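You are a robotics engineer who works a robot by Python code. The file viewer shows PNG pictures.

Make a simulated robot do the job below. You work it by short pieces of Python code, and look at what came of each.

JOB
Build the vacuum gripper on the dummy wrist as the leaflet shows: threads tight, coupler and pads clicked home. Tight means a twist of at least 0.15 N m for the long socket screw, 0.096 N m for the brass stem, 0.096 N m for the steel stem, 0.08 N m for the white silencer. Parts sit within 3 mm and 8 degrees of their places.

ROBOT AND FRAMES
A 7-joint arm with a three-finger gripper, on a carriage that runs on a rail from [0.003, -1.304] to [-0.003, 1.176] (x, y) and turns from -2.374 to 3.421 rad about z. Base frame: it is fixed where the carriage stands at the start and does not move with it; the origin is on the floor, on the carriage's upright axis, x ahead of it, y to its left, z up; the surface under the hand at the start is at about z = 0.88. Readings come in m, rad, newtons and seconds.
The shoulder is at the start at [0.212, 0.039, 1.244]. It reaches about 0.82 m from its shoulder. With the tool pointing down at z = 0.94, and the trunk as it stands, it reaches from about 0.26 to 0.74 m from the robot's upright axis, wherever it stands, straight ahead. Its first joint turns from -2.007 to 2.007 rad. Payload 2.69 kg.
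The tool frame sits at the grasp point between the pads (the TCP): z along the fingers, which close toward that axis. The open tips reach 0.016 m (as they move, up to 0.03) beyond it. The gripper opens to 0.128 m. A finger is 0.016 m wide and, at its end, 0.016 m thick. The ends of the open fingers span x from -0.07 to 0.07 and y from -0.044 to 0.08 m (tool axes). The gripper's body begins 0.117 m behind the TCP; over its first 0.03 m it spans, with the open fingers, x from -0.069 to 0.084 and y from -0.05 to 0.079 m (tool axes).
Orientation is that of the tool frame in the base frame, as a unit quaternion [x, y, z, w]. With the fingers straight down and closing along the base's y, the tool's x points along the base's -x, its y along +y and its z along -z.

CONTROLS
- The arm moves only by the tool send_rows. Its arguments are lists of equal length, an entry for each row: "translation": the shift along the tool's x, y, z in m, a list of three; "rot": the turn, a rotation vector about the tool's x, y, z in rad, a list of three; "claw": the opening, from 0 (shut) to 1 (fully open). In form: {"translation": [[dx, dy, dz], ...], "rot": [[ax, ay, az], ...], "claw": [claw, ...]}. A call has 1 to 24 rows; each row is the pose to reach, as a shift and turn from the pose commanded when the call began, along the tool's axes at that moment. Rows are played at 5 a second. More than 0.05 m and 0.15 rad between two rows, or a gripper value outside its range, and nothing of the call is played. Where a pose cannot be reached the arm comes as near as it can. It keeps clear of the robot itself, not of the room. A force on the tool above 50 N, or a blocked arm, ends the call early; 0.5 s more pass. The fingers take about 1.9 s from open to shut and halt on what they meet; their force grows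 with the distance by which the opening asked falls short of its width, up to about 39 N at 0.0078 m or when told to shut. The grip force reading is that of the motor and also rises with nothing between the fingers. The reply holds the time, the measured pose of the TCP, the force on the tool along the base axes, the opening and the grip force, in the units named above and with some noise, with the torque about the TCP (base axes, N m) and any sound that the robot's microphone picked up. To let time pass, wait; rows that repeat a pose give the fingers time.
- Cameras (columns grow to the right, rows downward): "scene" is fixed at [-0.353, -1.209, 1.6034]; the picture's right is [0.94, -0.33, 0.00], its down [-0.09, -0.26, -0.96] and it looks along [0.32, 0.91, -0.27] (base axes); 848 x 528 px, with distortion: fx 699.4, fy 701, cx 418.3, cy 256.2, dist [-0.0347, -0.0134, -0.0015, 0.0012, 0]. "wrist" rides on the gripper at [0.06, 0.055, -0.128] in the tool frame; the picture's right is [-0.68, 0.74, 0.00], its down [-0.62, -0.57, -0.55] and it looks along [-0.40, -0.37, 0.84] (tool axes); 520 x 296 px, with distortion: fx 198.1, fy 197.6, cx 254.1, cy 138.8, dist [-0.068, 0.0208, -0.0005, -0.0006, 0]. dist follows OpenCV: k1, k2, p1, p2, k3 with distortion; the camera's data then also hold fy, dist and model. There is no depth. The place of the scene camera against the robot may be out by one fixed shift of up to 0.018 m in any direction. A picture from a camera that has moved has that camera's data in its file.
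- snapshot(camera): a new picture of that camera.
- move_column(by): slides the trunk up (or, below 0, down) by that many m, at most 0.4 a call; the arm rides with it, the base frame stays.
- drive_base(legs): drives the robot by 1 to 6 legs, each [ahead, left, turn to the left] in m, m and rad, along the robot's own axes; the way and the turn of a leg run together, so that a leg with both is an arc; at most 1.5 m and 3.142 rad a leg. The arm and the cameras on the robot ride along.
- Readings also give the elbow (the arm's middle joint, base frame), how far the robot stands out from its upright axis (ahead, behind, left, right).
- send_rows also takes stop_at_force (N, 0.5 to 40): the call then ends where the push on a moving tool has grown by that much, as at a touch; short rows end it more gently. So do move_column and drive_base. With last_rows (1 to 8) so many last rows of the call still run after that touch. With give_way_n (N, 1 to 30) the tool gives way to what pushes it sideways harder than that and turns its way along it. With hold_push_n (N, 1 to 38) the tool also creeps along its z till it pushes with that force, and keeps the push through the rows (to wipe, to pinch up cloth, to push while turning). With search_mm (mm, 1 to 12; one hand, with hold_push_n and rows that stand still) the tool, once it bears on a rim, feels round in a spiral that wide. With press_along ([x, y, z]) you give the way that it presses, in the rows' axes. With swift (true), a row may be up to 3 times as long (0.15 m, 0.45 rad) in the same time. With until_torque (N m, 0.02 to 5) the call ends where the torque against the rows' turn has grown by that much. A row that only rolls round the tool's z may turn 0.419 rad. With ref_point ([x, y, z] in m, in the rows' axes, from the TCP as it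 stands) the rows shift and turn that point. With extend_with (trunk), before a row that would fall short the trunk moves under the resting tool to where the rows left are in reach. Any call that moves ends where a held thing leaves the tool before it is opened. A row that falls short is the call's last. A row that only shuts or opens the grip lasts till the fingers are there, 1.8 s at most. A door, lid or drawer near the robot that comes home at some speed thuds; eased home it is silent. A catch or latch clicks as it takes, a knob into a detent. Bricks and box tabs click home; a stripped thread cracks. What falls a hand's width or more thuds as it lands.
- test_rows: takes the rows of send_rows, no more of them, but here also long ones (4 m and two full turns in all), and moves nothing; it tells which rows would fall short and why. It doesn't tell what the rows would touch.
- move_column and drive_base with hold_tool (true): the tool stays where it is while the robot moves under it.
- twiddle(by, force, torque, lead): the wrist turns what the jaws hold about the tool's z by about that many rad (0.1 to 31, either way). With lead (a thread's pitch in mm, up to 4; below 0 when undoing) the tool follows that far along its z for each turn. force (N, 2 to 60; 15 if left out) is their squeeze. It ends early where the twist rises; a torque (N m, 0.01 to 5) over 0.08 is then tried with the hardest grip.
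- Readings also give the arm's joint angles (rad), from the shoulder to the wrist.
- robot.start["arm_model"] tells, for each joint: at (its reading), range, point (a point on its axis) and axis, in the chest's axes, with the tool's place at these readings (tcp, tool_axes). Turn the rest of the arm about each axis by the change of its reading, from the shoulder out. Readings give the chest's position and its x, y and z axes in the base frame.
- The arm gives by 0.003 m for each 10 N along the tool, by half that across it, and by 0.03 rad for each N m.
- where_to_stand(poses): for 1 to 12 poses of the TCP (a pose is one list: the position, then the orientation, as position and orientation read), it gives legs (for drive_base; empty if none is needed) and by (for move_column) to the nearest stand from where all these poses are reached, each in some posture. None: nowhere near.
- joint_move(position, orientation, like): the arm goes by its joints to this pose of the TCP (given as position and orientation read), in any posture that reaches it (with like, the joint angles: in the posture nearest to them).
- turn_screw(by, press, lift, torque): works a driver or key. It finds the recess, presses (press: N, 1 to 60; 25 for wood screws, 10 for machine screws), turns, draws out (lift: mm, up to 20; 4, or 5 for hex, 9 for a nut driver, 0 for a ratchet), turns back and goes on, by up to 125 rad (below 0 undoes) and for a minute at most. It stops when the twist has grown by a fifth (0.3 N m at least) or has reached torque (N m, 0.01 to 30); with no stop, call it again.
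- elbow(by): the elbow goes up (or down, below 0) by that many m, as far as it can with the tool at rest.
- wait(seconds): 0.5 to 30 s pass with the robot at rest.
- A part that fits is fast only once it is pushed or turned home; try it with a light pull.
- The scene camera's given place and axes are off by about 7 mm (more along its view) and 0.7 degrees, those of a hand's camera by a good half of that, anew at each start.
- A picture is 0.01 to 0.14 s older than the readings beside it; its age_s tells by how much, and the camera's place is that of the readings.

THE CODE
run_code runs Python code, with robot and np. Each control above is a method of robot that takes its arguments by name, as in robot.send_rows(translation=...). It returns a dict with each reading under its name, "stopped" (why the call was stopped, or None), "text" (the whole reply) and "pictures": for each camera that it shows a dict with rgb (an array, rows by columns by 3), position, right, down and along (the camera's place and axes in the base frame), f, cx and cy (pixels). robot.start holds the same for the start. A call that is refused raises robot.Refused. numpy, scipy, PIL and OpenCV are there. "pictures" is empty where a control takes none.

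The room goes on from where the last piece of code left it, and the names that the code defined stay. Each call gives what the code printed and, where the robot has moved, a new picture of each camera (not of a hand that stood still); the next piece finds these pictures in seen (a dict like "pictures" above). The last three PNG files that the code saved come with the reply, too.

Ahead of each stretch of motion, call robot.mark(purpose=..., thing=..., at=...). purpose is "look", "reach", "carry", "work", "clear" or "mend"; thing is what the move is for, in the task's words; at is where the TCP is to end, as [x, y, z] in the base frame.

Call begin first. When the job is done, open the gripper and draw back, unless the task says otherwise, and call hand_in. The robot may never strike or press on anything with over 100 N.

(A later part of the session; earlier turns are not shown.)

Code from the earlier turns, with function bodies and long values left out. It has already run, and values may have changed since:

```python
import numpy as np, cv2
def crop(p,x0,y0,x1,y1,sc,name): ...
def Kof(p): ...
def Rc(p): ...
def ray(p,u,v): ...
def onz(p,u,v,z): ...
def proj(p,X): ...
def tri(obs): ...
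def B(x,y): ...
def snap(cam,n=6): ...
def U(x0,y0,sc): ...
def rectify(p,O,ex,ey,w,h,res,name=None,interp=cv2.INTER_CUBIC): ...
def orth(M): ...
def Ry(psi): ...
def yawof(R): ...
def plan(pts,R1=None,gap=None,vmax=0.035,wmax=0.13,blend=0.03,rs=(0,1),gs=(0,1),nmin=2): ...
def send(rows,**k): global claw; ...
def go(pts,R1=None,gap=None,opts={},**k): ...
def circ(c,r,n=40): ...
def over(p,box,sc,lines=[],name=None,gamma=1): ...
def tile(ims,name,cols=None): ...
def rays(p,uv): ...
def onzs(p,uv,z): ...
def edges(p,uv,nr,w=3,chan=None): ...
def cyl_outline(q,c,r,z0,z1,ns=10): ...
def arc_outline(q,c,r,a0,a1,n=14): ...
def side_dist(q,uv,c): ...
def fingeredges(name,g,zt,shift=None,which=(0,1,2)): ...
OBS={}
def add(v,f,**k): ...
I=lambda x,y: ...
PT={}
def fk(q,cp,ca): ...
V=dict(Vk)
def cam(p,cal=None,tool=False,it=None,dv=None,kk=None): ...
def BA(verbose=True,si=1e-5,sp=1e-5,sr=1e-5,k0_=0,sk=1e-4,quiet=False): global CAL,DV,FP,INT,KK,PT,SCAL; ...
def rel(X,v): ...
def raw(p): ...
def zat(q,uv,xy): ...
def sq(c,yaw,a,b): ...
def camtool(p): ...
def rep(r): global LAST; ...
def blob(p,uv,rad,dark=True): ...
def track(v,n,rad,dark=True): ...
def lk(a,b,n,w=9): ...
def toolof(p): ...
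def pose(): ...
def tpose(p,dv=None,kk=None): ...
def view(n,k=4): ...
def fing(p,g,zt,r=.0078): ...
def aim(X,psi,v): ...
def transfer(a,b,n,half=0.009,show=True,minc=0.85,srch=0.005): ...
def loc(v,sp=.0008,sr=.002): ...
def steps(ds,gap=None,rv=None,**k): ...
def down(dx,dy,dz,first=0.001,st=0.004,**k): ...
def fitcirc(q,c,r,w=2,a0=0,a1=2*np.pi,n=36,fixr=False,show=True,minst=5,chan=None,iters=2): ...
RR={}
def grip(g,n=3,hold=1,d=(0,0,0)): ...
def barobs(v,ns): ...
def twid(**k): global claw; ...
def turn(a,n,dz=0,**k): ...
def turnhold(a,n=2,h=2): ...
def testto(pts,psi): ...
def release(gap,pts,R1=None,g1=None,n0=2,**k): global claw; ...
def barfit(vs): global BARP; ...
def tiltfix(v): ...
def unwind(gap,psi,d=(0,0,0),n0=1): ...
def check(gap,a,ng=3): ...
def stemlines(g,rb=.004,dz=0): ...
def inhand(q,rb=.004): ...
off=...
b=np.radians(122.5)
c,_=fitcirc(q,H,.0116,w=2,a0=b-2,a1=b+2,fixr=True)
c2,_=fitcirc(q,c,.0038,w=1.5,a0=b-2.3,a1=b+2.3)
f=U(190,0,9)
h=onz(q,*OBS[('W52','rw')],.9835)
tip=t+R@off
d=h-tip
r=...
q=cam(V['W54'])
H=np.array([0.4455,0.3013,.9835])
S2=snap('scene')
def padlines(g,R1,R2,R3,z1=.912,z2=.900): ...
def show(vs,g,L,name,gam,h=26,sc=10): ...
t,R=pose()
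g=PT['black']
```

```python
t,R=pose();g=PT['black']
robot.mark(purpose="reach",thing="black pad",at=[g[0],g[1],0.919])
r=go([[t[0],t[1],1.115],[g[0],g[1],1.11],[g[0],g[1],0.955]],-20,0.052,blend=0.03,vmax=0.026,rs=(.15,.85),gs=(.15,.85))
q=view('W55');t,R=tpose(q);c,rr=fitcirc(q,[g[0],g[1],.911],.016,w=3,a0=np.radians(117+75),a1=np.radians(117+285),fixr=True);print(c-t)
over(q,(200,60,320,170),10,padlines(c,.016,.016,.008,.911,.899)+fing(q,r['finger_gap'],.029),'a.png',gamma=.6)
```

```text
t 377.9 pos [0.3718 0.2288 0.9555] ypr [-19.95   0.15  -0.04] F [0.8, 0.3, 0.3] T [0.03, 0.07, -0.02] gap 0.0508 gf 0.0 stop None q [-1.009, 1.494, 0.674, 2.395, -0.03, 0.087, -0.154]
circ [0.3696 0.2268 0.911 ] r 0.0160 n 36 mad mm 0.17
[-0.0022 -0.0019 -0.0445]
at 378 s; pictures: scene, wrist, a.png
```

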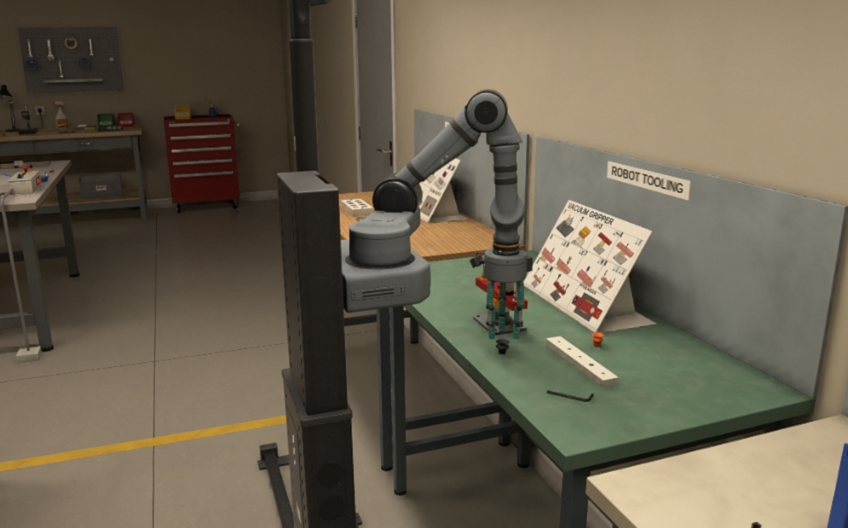

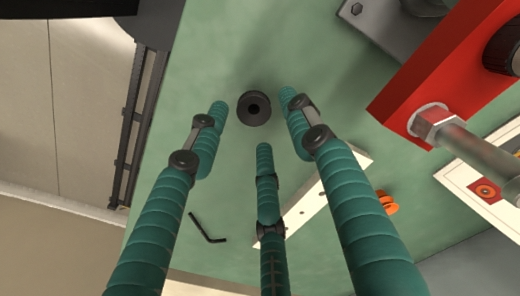

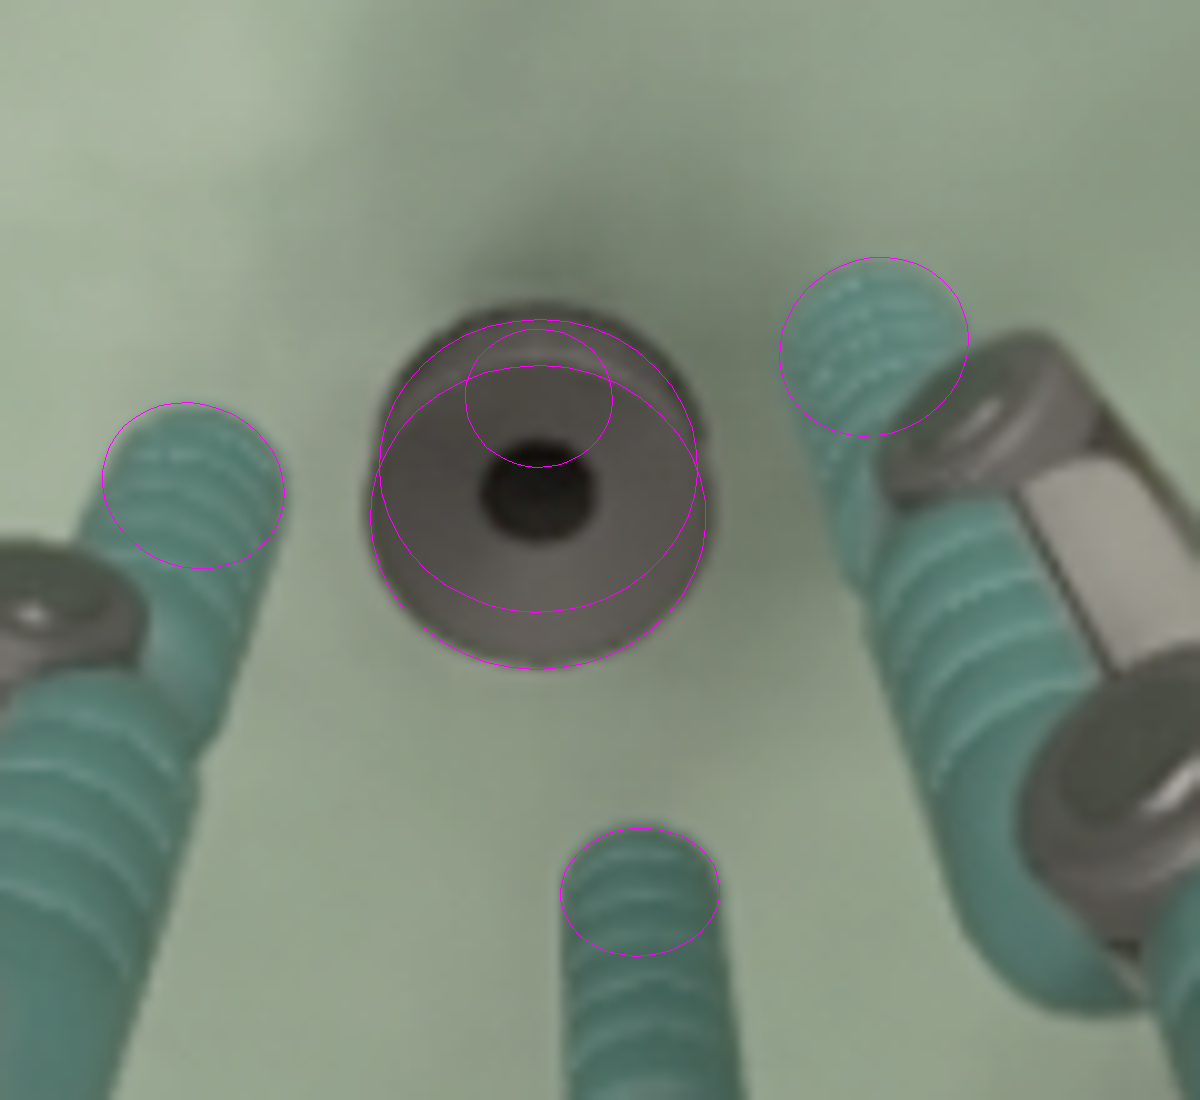

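```python
c,rr=fitcirc(q,c,.0165,w=2,a0=np.radians(117+75),a1=np.radians(117+285))
r=go([[c[0],c[1],0.942],[c[0],c[1],0.919]],-20,0.046,vmax=0.011,blend=0.01)
q=view('W56');t,R=tpose(q);c,rr=fitcirc(q,c,.0165,w=3,a0=np.radians(117+75),a1=np.radians(117+285));print(c-t)
over(q,(200,60,320,170),10,padlines(c,.0165,.0165,.008,.911,.898)+fing(q,r['finger_gap'],.029),'a.png',gamma=.6)
```

```text
circ [0.3693 0.2277 0.911 ] r 0.0168 n 36 mad mm 0.09
t 379.6 pos [0.3687 0.2276 0.9183] ypr [-20.1    0.01  -0.06] F [0.1, -0.3, -0.3] T [0.02, -0.01, 0.01] gap 0.0463 gf 0.1 stop None q [-1.037, 1.534, 0.82, 2.358, 0.023, -0.044, -0.152]
circ [0.3693 0.2286 0.911 ] r 0.0166 n 36 mad mm 0.08
[ 0.0006  0.001  -0.0073]
at 380 s; pictures: scene, wrist, a.png
```

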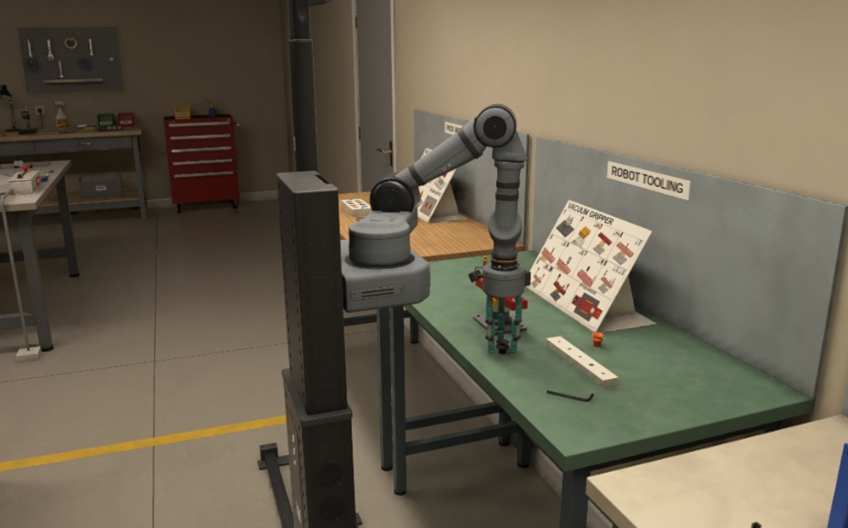

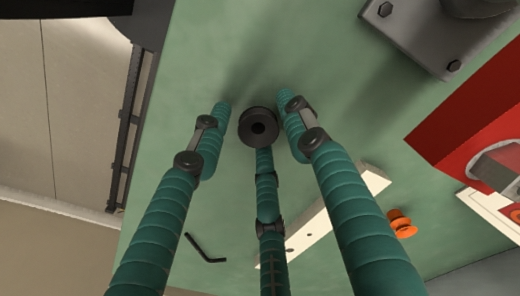

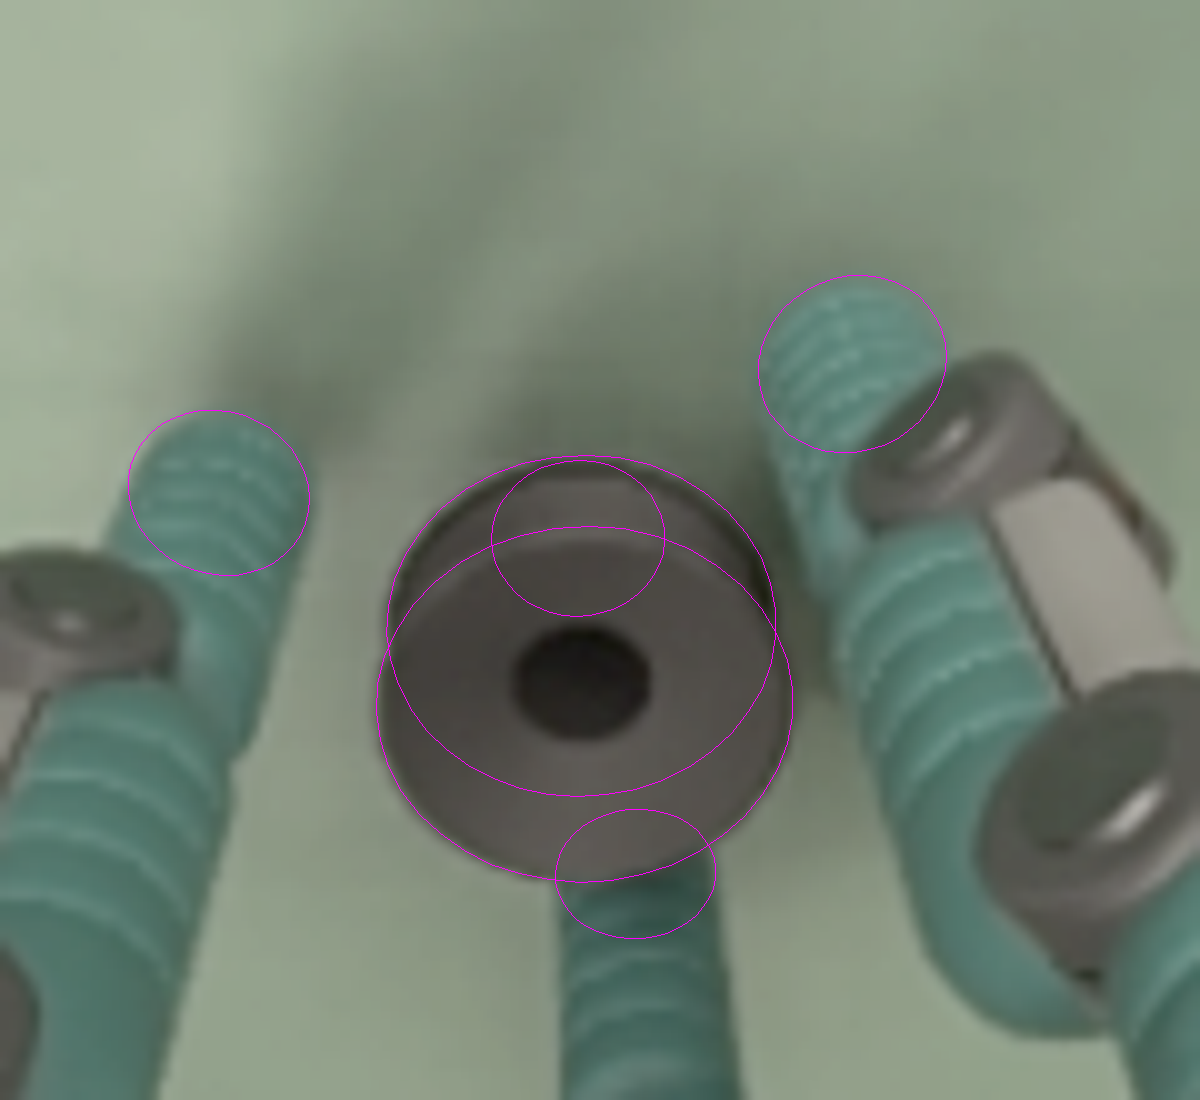

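```python
r=grip(0.0265,4,1,d=(0.0005,0.0008,0))
q=view('W57');t,R=tpose(q);ZG=t[2]
def padin(q,R1,z1=.911):
    t,R=tpose(q);return [t+circ([0,0,ZG-z],r_)@R.T for z,r_ in((z1,R1),(.898,R1))]
over(q,(215,85,300,160),10,padin(q,.0165),'c.png',gamma=.6)
H=np.array([0.4434,0.4911,1.0477])
if r['grasp_force']>10 and r['finger_gap']>0.028:
    robot.mark(purpose="carry",thing="black pad",at=[H[0],H[1],1.077])
    r=go([[t[0],t[1],1.13],[H[0],H[1],1.13],[H[0],H[1],1.10]],-20,blend=0.04,vmax=0.03)
    q=view('W58');t,R=tpose(q)
    for n in('boltL','pL','e1','e2'): transfer('W46','W58',n,half=.006,minc=.8)
    t,R=loc('W58');q=cam(V['W58'])
    over(q,(200,50,320,160),10,[circ(PT['ry'],.0116)]+stemlines(H,dz=.9833-.897)+padin(q,.0165),'b.png',gamma=.7)
    print(fitcirc(cam(V['W58'],tool=True),[0,0,ZG-.911],.0165,a0=np.radians(42+90),a1=np.radians(42+270),fixr=True),fitcirc(cam(V['W58'],tool=True),[0,0,ZG-.9075],.0055))
```

```text
t 381.8 pos [0.369  0.2288 0.9191] ypr [-20.09   0.02  -0.13] F [-0.1, -0.5, -0.4] T [-0.03, -0.01, -0.02] gap 0.033 gf 23.4 stop None q [-1.04, 1.532, 0.82, 2.358, 0.024, -0.042, -0.15]
   >> mean force: [0.0, -0.36, -0.15]
t 386.6 pos [0.4439 0.4894 1.1003] ypr [-20.13  -0.02  -0.09] F [1.0, -0.4, 0.1] T [-0.03, 0.0, 0.0] gap 0.033 gf 23.3 stop None q [-1.319, 0.979, 0.475, 1.789, -0.276, 1.026, 0.41]
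boltL c 0.93 d [0.0002 0.0008] ok
pL c 0.98 d [-0.0002  0.001 ] ok
e1 c 0.99 d [0.0002 0.0004] ok
e2 c 0.99 d [0.     0.0006] ok
W58 n 4 dv [-0.1 -0.4  0.2 -1.1 -0.2  0.3] rms 0.11 tool [0.4438 0.489  1.1005] [-20.12  -0.03  -0.15]
circ [0.0005 0.0004 0.0081] r 0.0165 n 34 mad mm 0.12
circ [0.0015 0.0011 0.0116] r 0.0056 n 36 mad mm 0.07
(array([0.0005, 0.0004, 0.0081]), np.float64(0.016499938019889207)) (array([0.0015, 0.0011, 0.0116]), np.float64(0.005642138868846922))
at 387 s; pictures: scene, wrist, c.png, b.png
```

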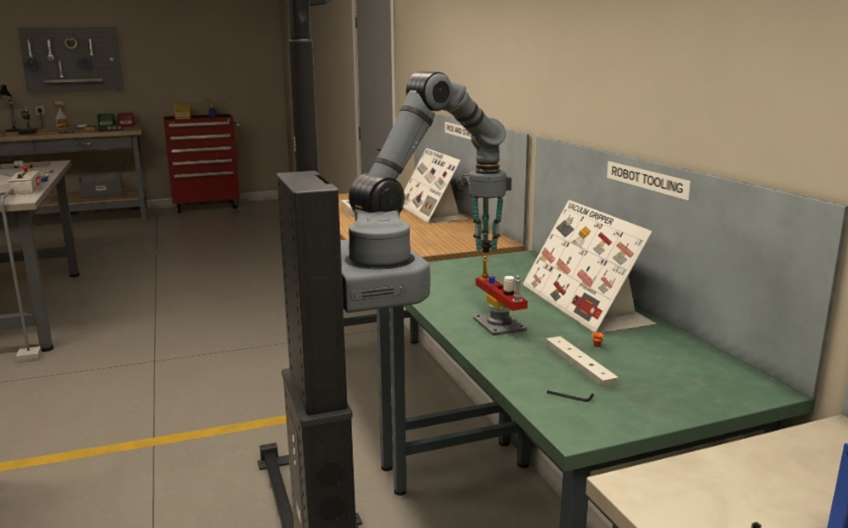

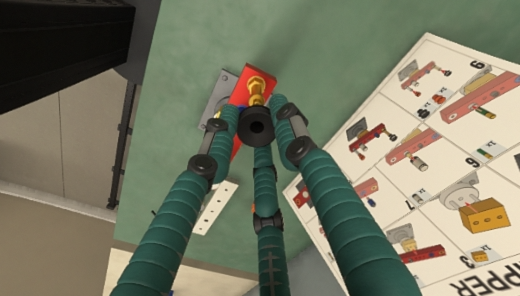

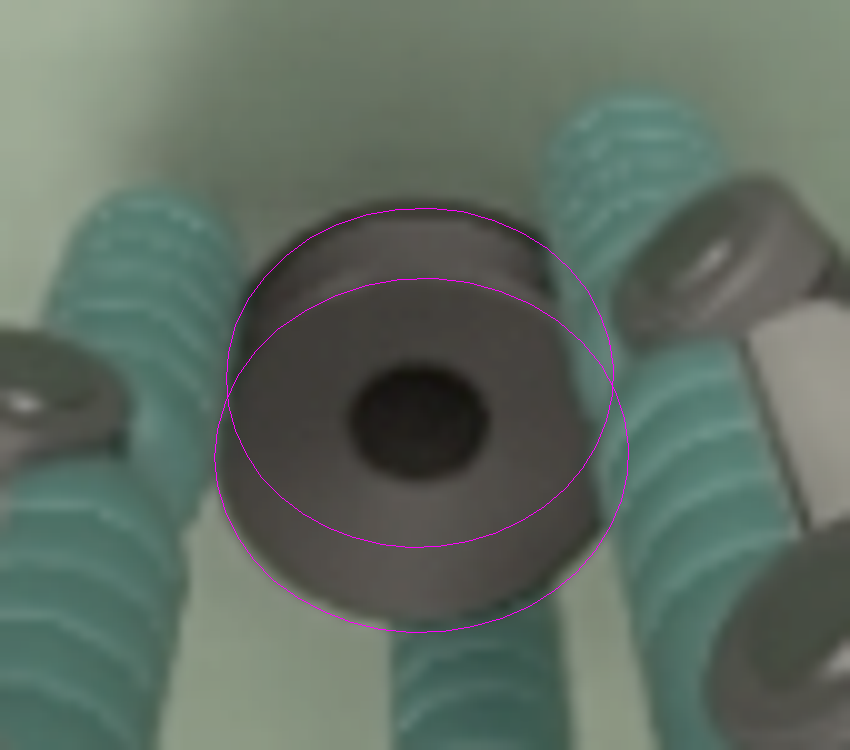

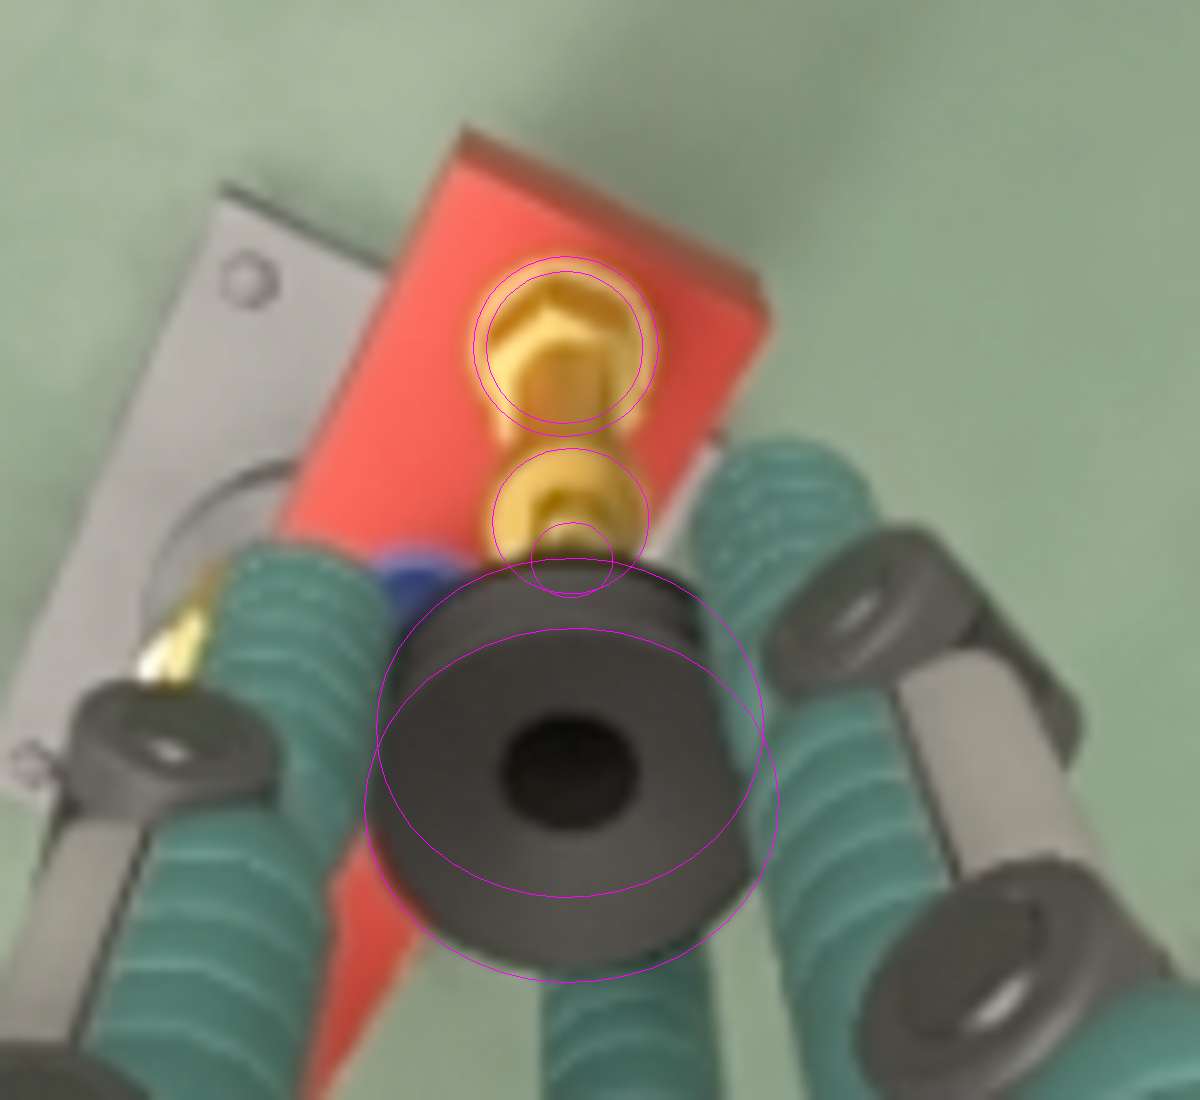

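```python
LT=ZG-0.880;d=np.array([0.4434,0.4912,0])-(t+R@[0,0,LT]);print(d)
robot.mark(purpose="work",thing="black pad",at=[H[0],H[1],1.077])
r=down(d[0],d[1],0.025,first=0.003,st=0.002,stop_at_force=8)
def relook(v0,v,ns,H,R1,rb):
    q=view(v)
    for n in ns: transfer(v0,v,n,half=.015 if n=='st' else .006,minc=.8,show=False)
    t,R=loc(v);q=cam(V[v]);print('bottom',t+R@[0,0,LT])
    over(q,(200,50,320,160),10,stemlines(H,rb,dz=.9833-.897)+padin(q,R1,.910),'b.png',gamma=.7)
relook('W58','W59',('boltL','pL','e1','e2'),H,.0165,.004)
S2=snap('scene');crop(S2,455,225,525,295,13,'a.png')
```

```text
[-0.0004  0.0023 -1.0614]
t 388.9 pos [0.4427 0.4938 1.088 ] ypr [-19.98  -0.    -0.18] F [0.1, 0.7, 0.4] T [0.02, -0.03, -0.01] gap 0.033 gf 23.1 stop stopped in row 9: the force on the tool changed by as much as was asked; the commanded pose now lies on the row's line, as far along as the tool got q [-1.328, 0.981, 0.501, 1.801, -0.262, 0.979, 0.433]
   >> stopped in row 9: the force on the tool changed by as much as was asked; the commanded pose now lies on the row's line, as far along as the tool got
W59 n 4 dv [-0.3 -0.9  0.4  0.   0.5 -0.5] rms 0.11 tool [0.4424 0.4929 1.0884] [-20.01   0.03  -0.18]
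bottom [0.4424 0.4928 1.0493]
at 389 s; pictures: scene, wrist, b.png, a.png
```

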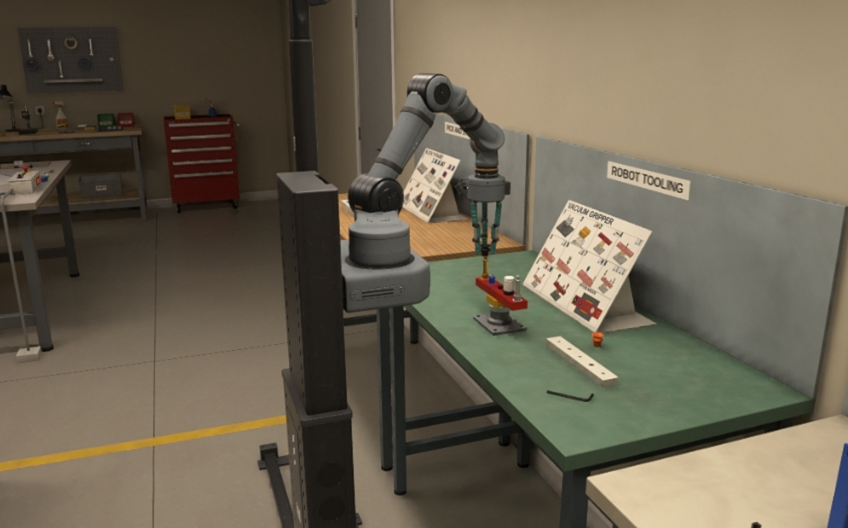

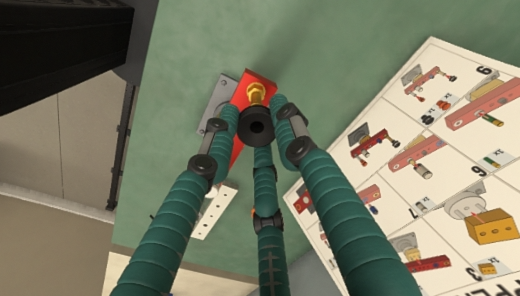

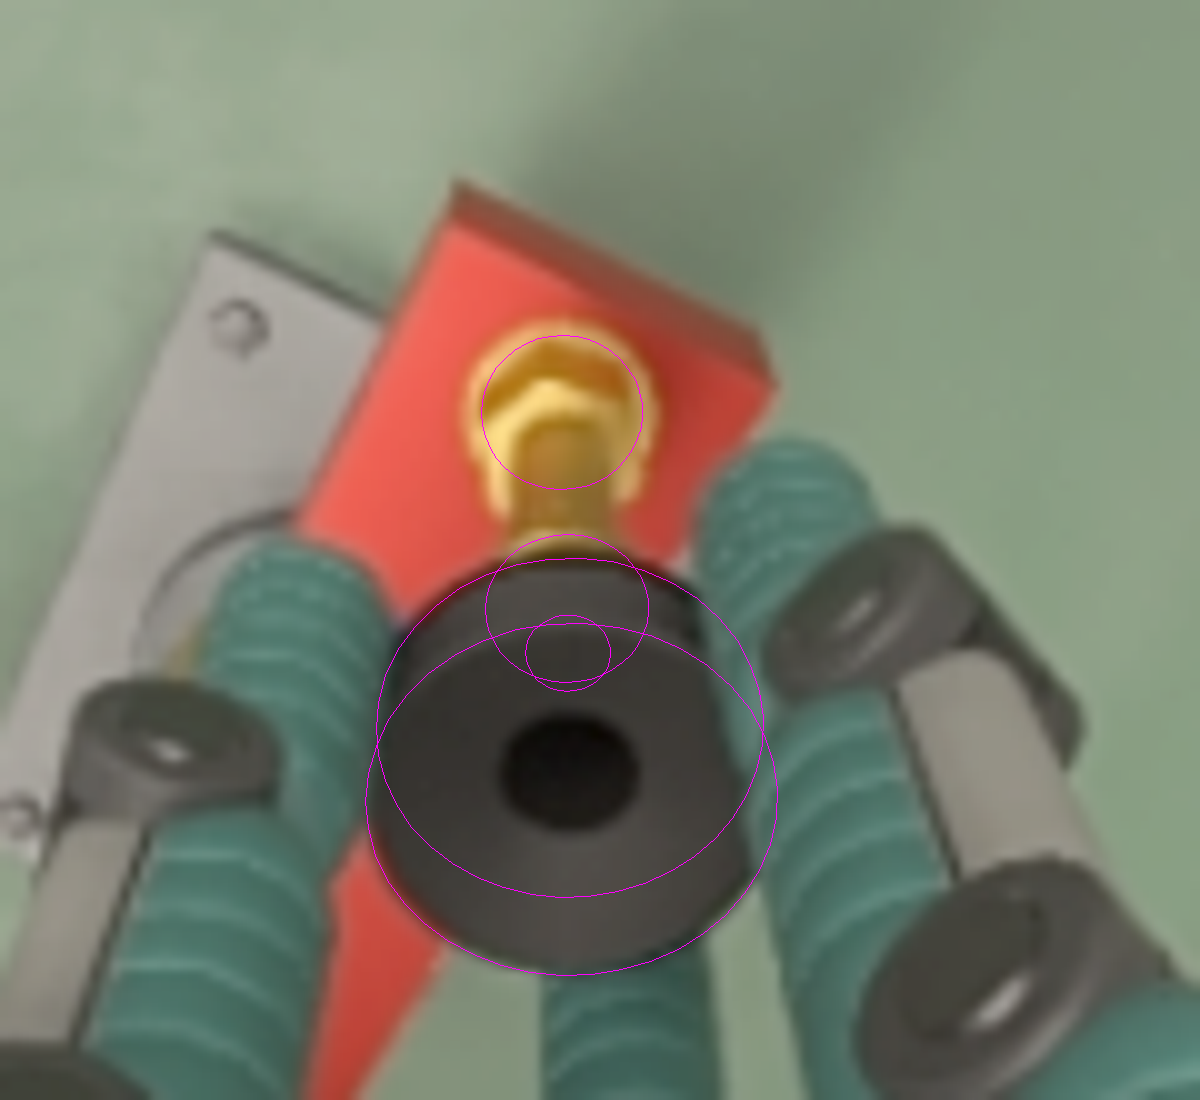

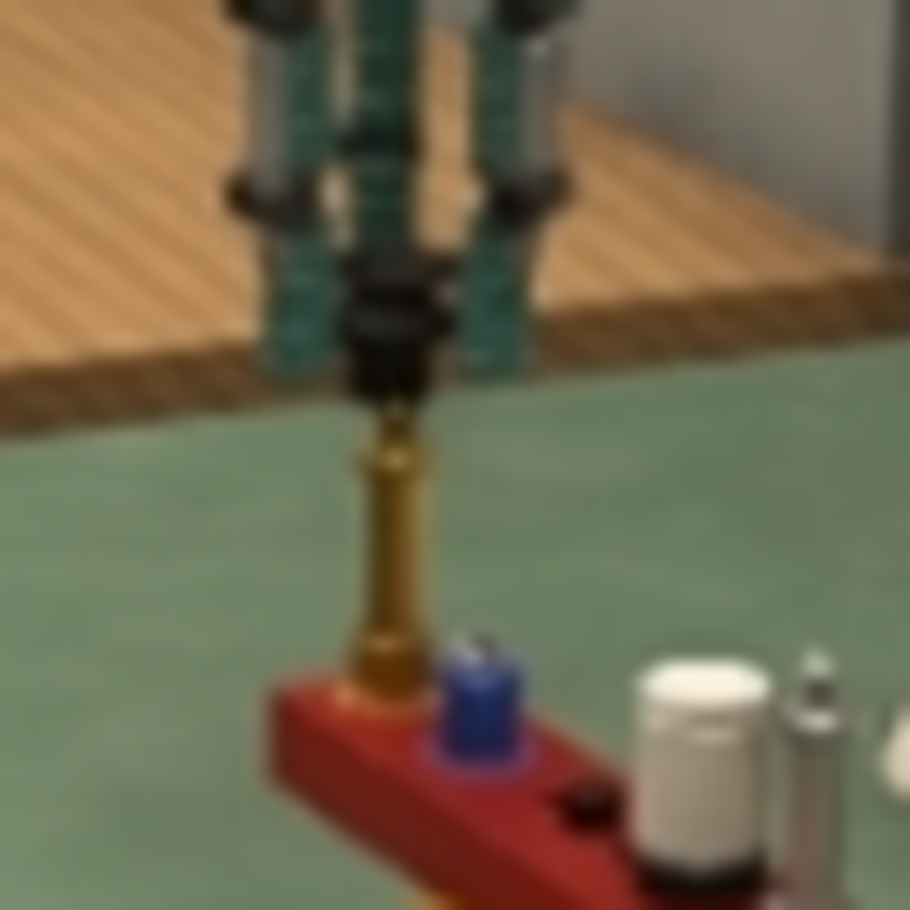

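```python
r=steps([[0.001,-0.0016,0.0004]]*2)
relook('W59','W60',('boltL','pL','e1','e2'),H,.0165,.004)
t,R=tpose(V['W60']);d=np.array([0.4434,0.4912,0])-(t+R@[0,0,LT]);print(d)
if np.linalg.norm(d[:2])<0.001:
    r=down(d[0]*.7,d[1]*.7,0.013,first=0.0005,st=0.002,stop_at_force=9)
    relook('W60','W61',('boltL','pL','e1','e2'),H,.0165,.004)
S2=snap('scene');crop(S2,455,225,525,295,13,'a.png')
```

```text
t 389.6 pos [0.4443 0.492  1.0884] ypr [-20.09   0.01  -0.1 ] F [-0.5, 0.3, -0.4] T [0.01, -0.04, 0.03] gap 0.033 gf 23.1 stop None q [-1.325, 0.981, 0.503, 1.799, -0.262, 0.981, 0.428]
W60 n 4 dv [-0.3 -0.9  0.2 -0.7  0.1  0. ] rms 0.07 tool [0.444  0.491  1.0886] [-20.09   0.01  -0.14]
bottom [0.444  0.4909 1.0495]
[-0.0006  0.0003 -1.0495]
t 391.5 pos [0.4419 0.4916 1.0782] ypr [-19.99  -0.06  -0.  ] F [-0.1, -0.7, 8.1] T [0.03, 0.1, 0.01] gap 0.033 gf 23.1 stop None q [-1.328, 0.988, 0.525, 1.812, -0.246, 0.939, 0.435]
   >> heard: snap
W61 n 4 dv [ 1.1 -0.7  0.8  0.1 -0.1 -0.8] rms 0.17 tool [0.443  0.4909 1.079 ] [-20.04  -0.07   0.  ]
bottom [0.4431 0.4909 1.0399]
at 392 s; pictures: scene, wrist, b.png, a.png
```

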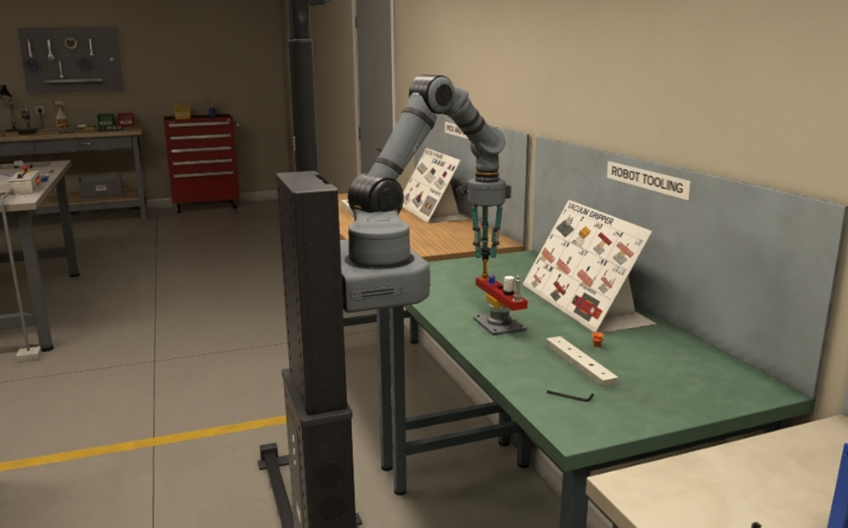

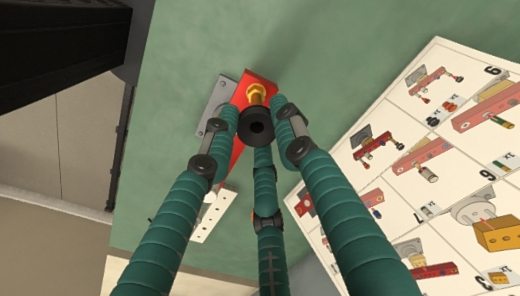

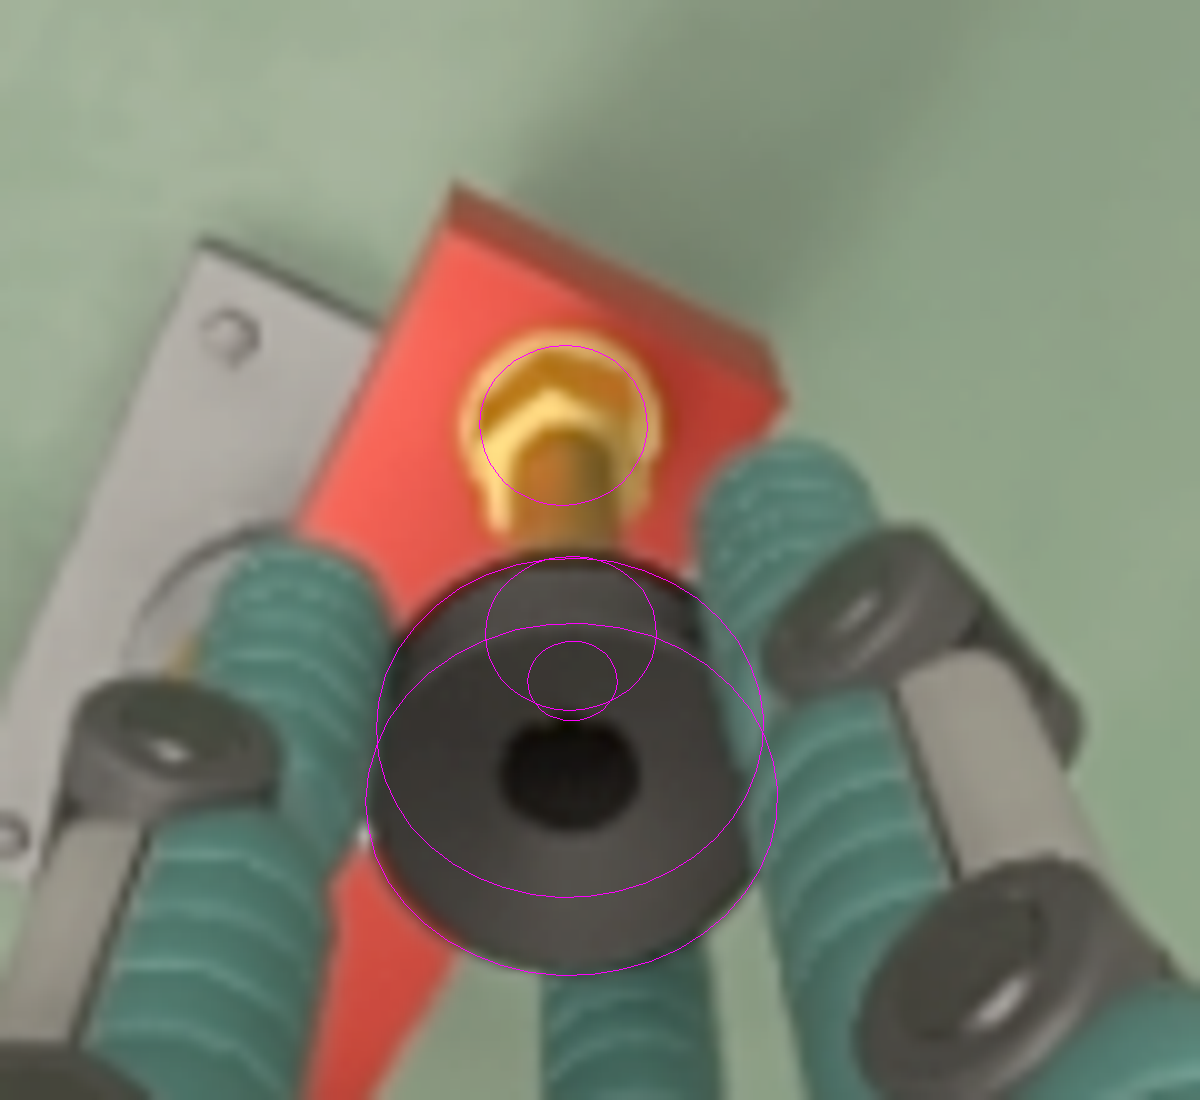

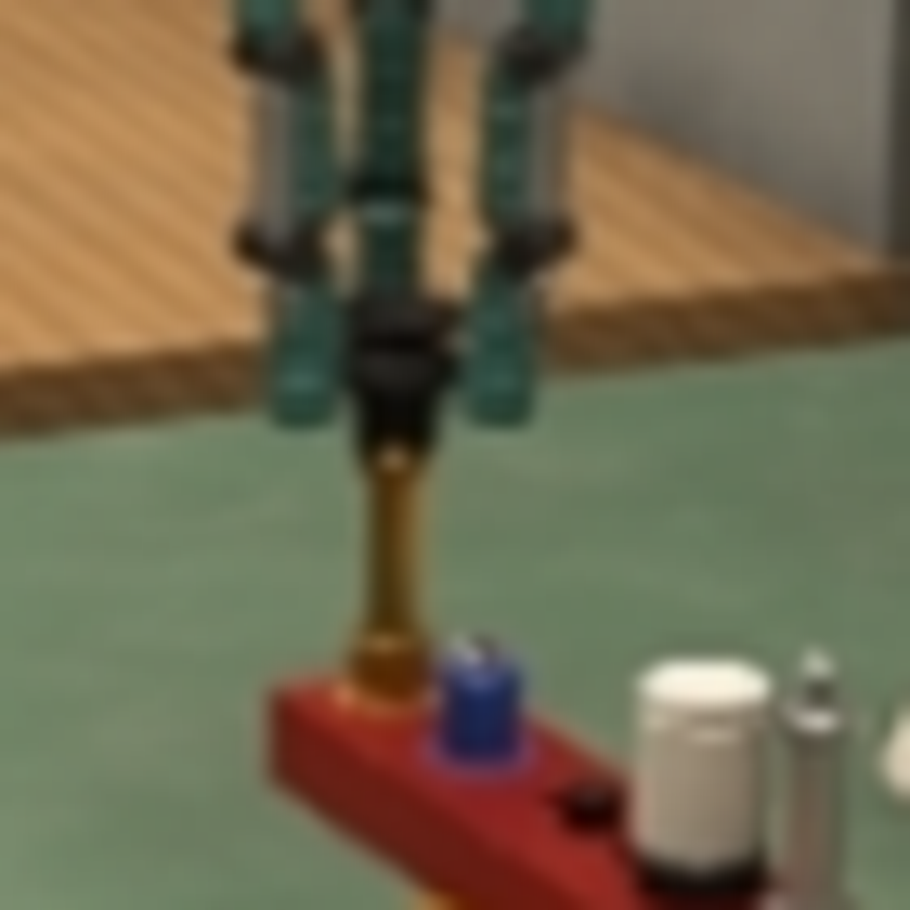

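```python
z0=pose()[0][2]
r=steps([[0,0,0.002],[0,0,0.0039],[0,0,0.0039],[0,0,0.0039]])
t,R=pose();g=np.array([0.6116,0.1822,0.910])
if r['mean force'][2]<-1.3 and t[2]-z0<0.0012:
    robot.mark(purpose="reach",thing="orange pad",at=[g[0],g[1],0.919])
    r=release(0.046,[[t[0],t[1],1.14],[g[0],g[1],1.09],[g[0],g[1],0.955]],-20,0.046,n0=2,blend=0.04,vmax=0.032)
    q=view('W62');t,R=tpose(q);c,rr=fitcirc(q,g,.0137,w=3,a0=np.radians(117+75),a1=np.radians(117+285));print(c-t)
    over(q,(200,60,320,170),10,padlines(c,rr,rr,.008,.910,.898)+fing(q,r['finger_gap'],.029),'a.png',gamma=.9)
```

```text
t 392.4 pos [0.4419 0.4916 1.0782] ypr [-19.92   0.03  -0.05] F [0.5, 2.0, -1.7] T [0.1, 0.06, 0.01] gap 0.033 gf 23.1 stop None q [-1.328, 0.99, 0.52, 1.817, -0.244, 0.939, 0.433]
   >> mean force: [0.6, 1.58, -2.0]
t 398.0 pos [0.6142 0.1821 0.9547] ypr [-20.     0.02   0.05] F [-0.2, -0.3, -0.3] T [0.0, -0.04, 0.05] gap 0.0461 gf 0.1 stop None q [-0.642, 0.932, 1.03, 1.363, -0.227, 0.874, -0.178]
circ [0.6112 0.1818 0.91  ] r 0.0141 n 36 mad mm 0.11
[-0.003  -0.0003 -0.0447]
at 398 s; pictures: scene, wrist, a.png
```

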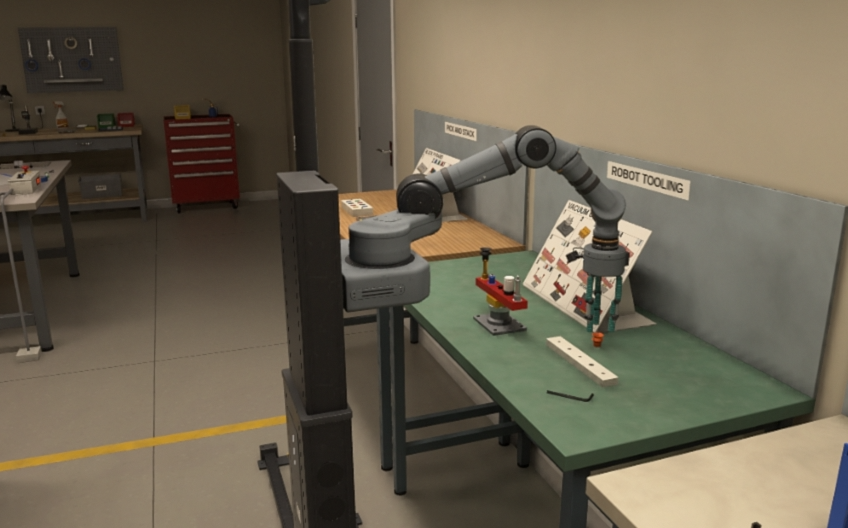

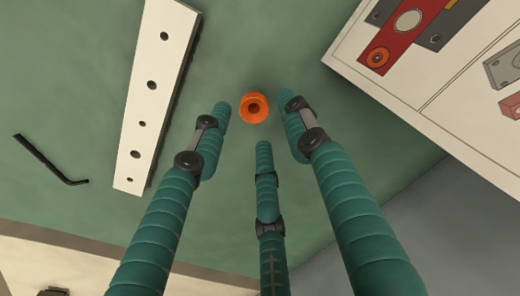

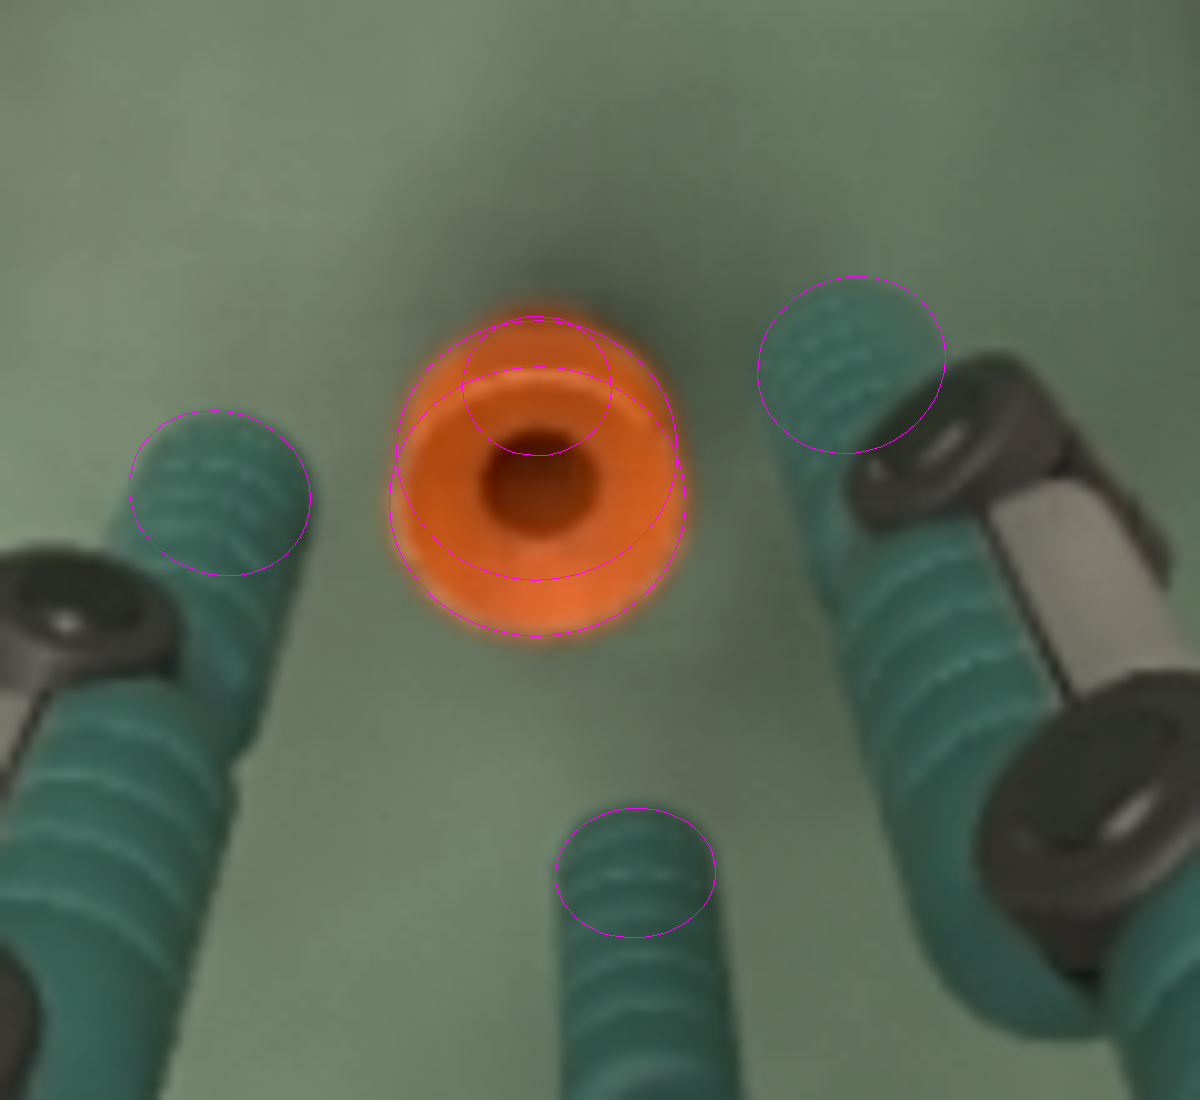

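```python
r=go([[c[0]+.0005,c[1],0.942],[c[0]+.0005,c[1],0.919]],-20,0.041,vmax=0.012,blend=0.01)
q=view('W63');t,R=tpose(q);c,rr=fitcirc(q,c,.014,w=3,a0=np.radians(117+75),a1=np.radians(117+285));d=c-t;print(d)
if np.linalg.norm(d[:2])<0.003:
    r=grip(0.0215,4,1,d=(d[0]*.8,d[1]*.8,0))
    q=view('W64');t,R=tpose(q);ZG=t[2];LT=ZG-.880
    over(q,(215,85,300,160),10,padin(q,.014,.910),'c.png',gamma=.9)
    H=np.array([0.4455,0.3013,1.0477])
    if r['grasp_force']>10 and r['finger_gap']>0.024:
        robot.mark(purpose="carry",thing="orange pad",at=[H[0],H[1],1.078])
        r=go([[t[0],t[1],1.125],[H[0],H[1],1.125],[H[0],H[1],1.095]],-20,blend=0.06,vmax=0.03)
        relook('W52','W65',('boltF','pF','e3','st','rB'),H,.014,.003)
```

```text
t 399.5 pos [0.6111 0.1814 0.9199] ypr [-20.02   0.08   0.05] F [0.2, -0.4, 0.6] T [-0.01, -0.01, 0.0] gap 0.043 gf 0.1 stop None q [-0.648, 0.941, 1.112, 1.356, -0.201, 0.784, -0.155]
circ [0.6115 0.181  0.91  ] r 0.0141 n 36 mad mm 0.08
[ 0.0004 -0.0003 -0.0099]
t 401.4 pos [0.6108 0.1818 0.9187] ypr [-19.99   0.06   0.11] F [0.3, 0.1, -0.9] T [0.0, 0.0, -0.01] gap 0.0269 gf 22.5 stop None q [-0.675, 0.976, 1.119, 1.333, -0.204, 0.803, -0.169]
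   >> mean force: [0.09, 0.03, -0.13]
t 405.5 pos [0.4438 0.3018 1.0949] ypr [-19.95   0.1    0.07] F [-0.3, -0.1, 0.4] T [0.04, -0.03, -0.01] gap 0.0269 gf 23.4 stop None q [-1.07, 1.237, 0.342, 2.049, -0.227, 0.876, -0.058]
W65 n 5 dv [ 0.7 -0.6 -0.   2.6 -0.9 -1.6] rms 0.17 tool [0.4445 0.3012 1.0949] [-20.05   0.05   0.22]
bottom [0.4445 0.3014 1.0562]
at 406 s; pictures: scene, wrist, c.png, b.png
```

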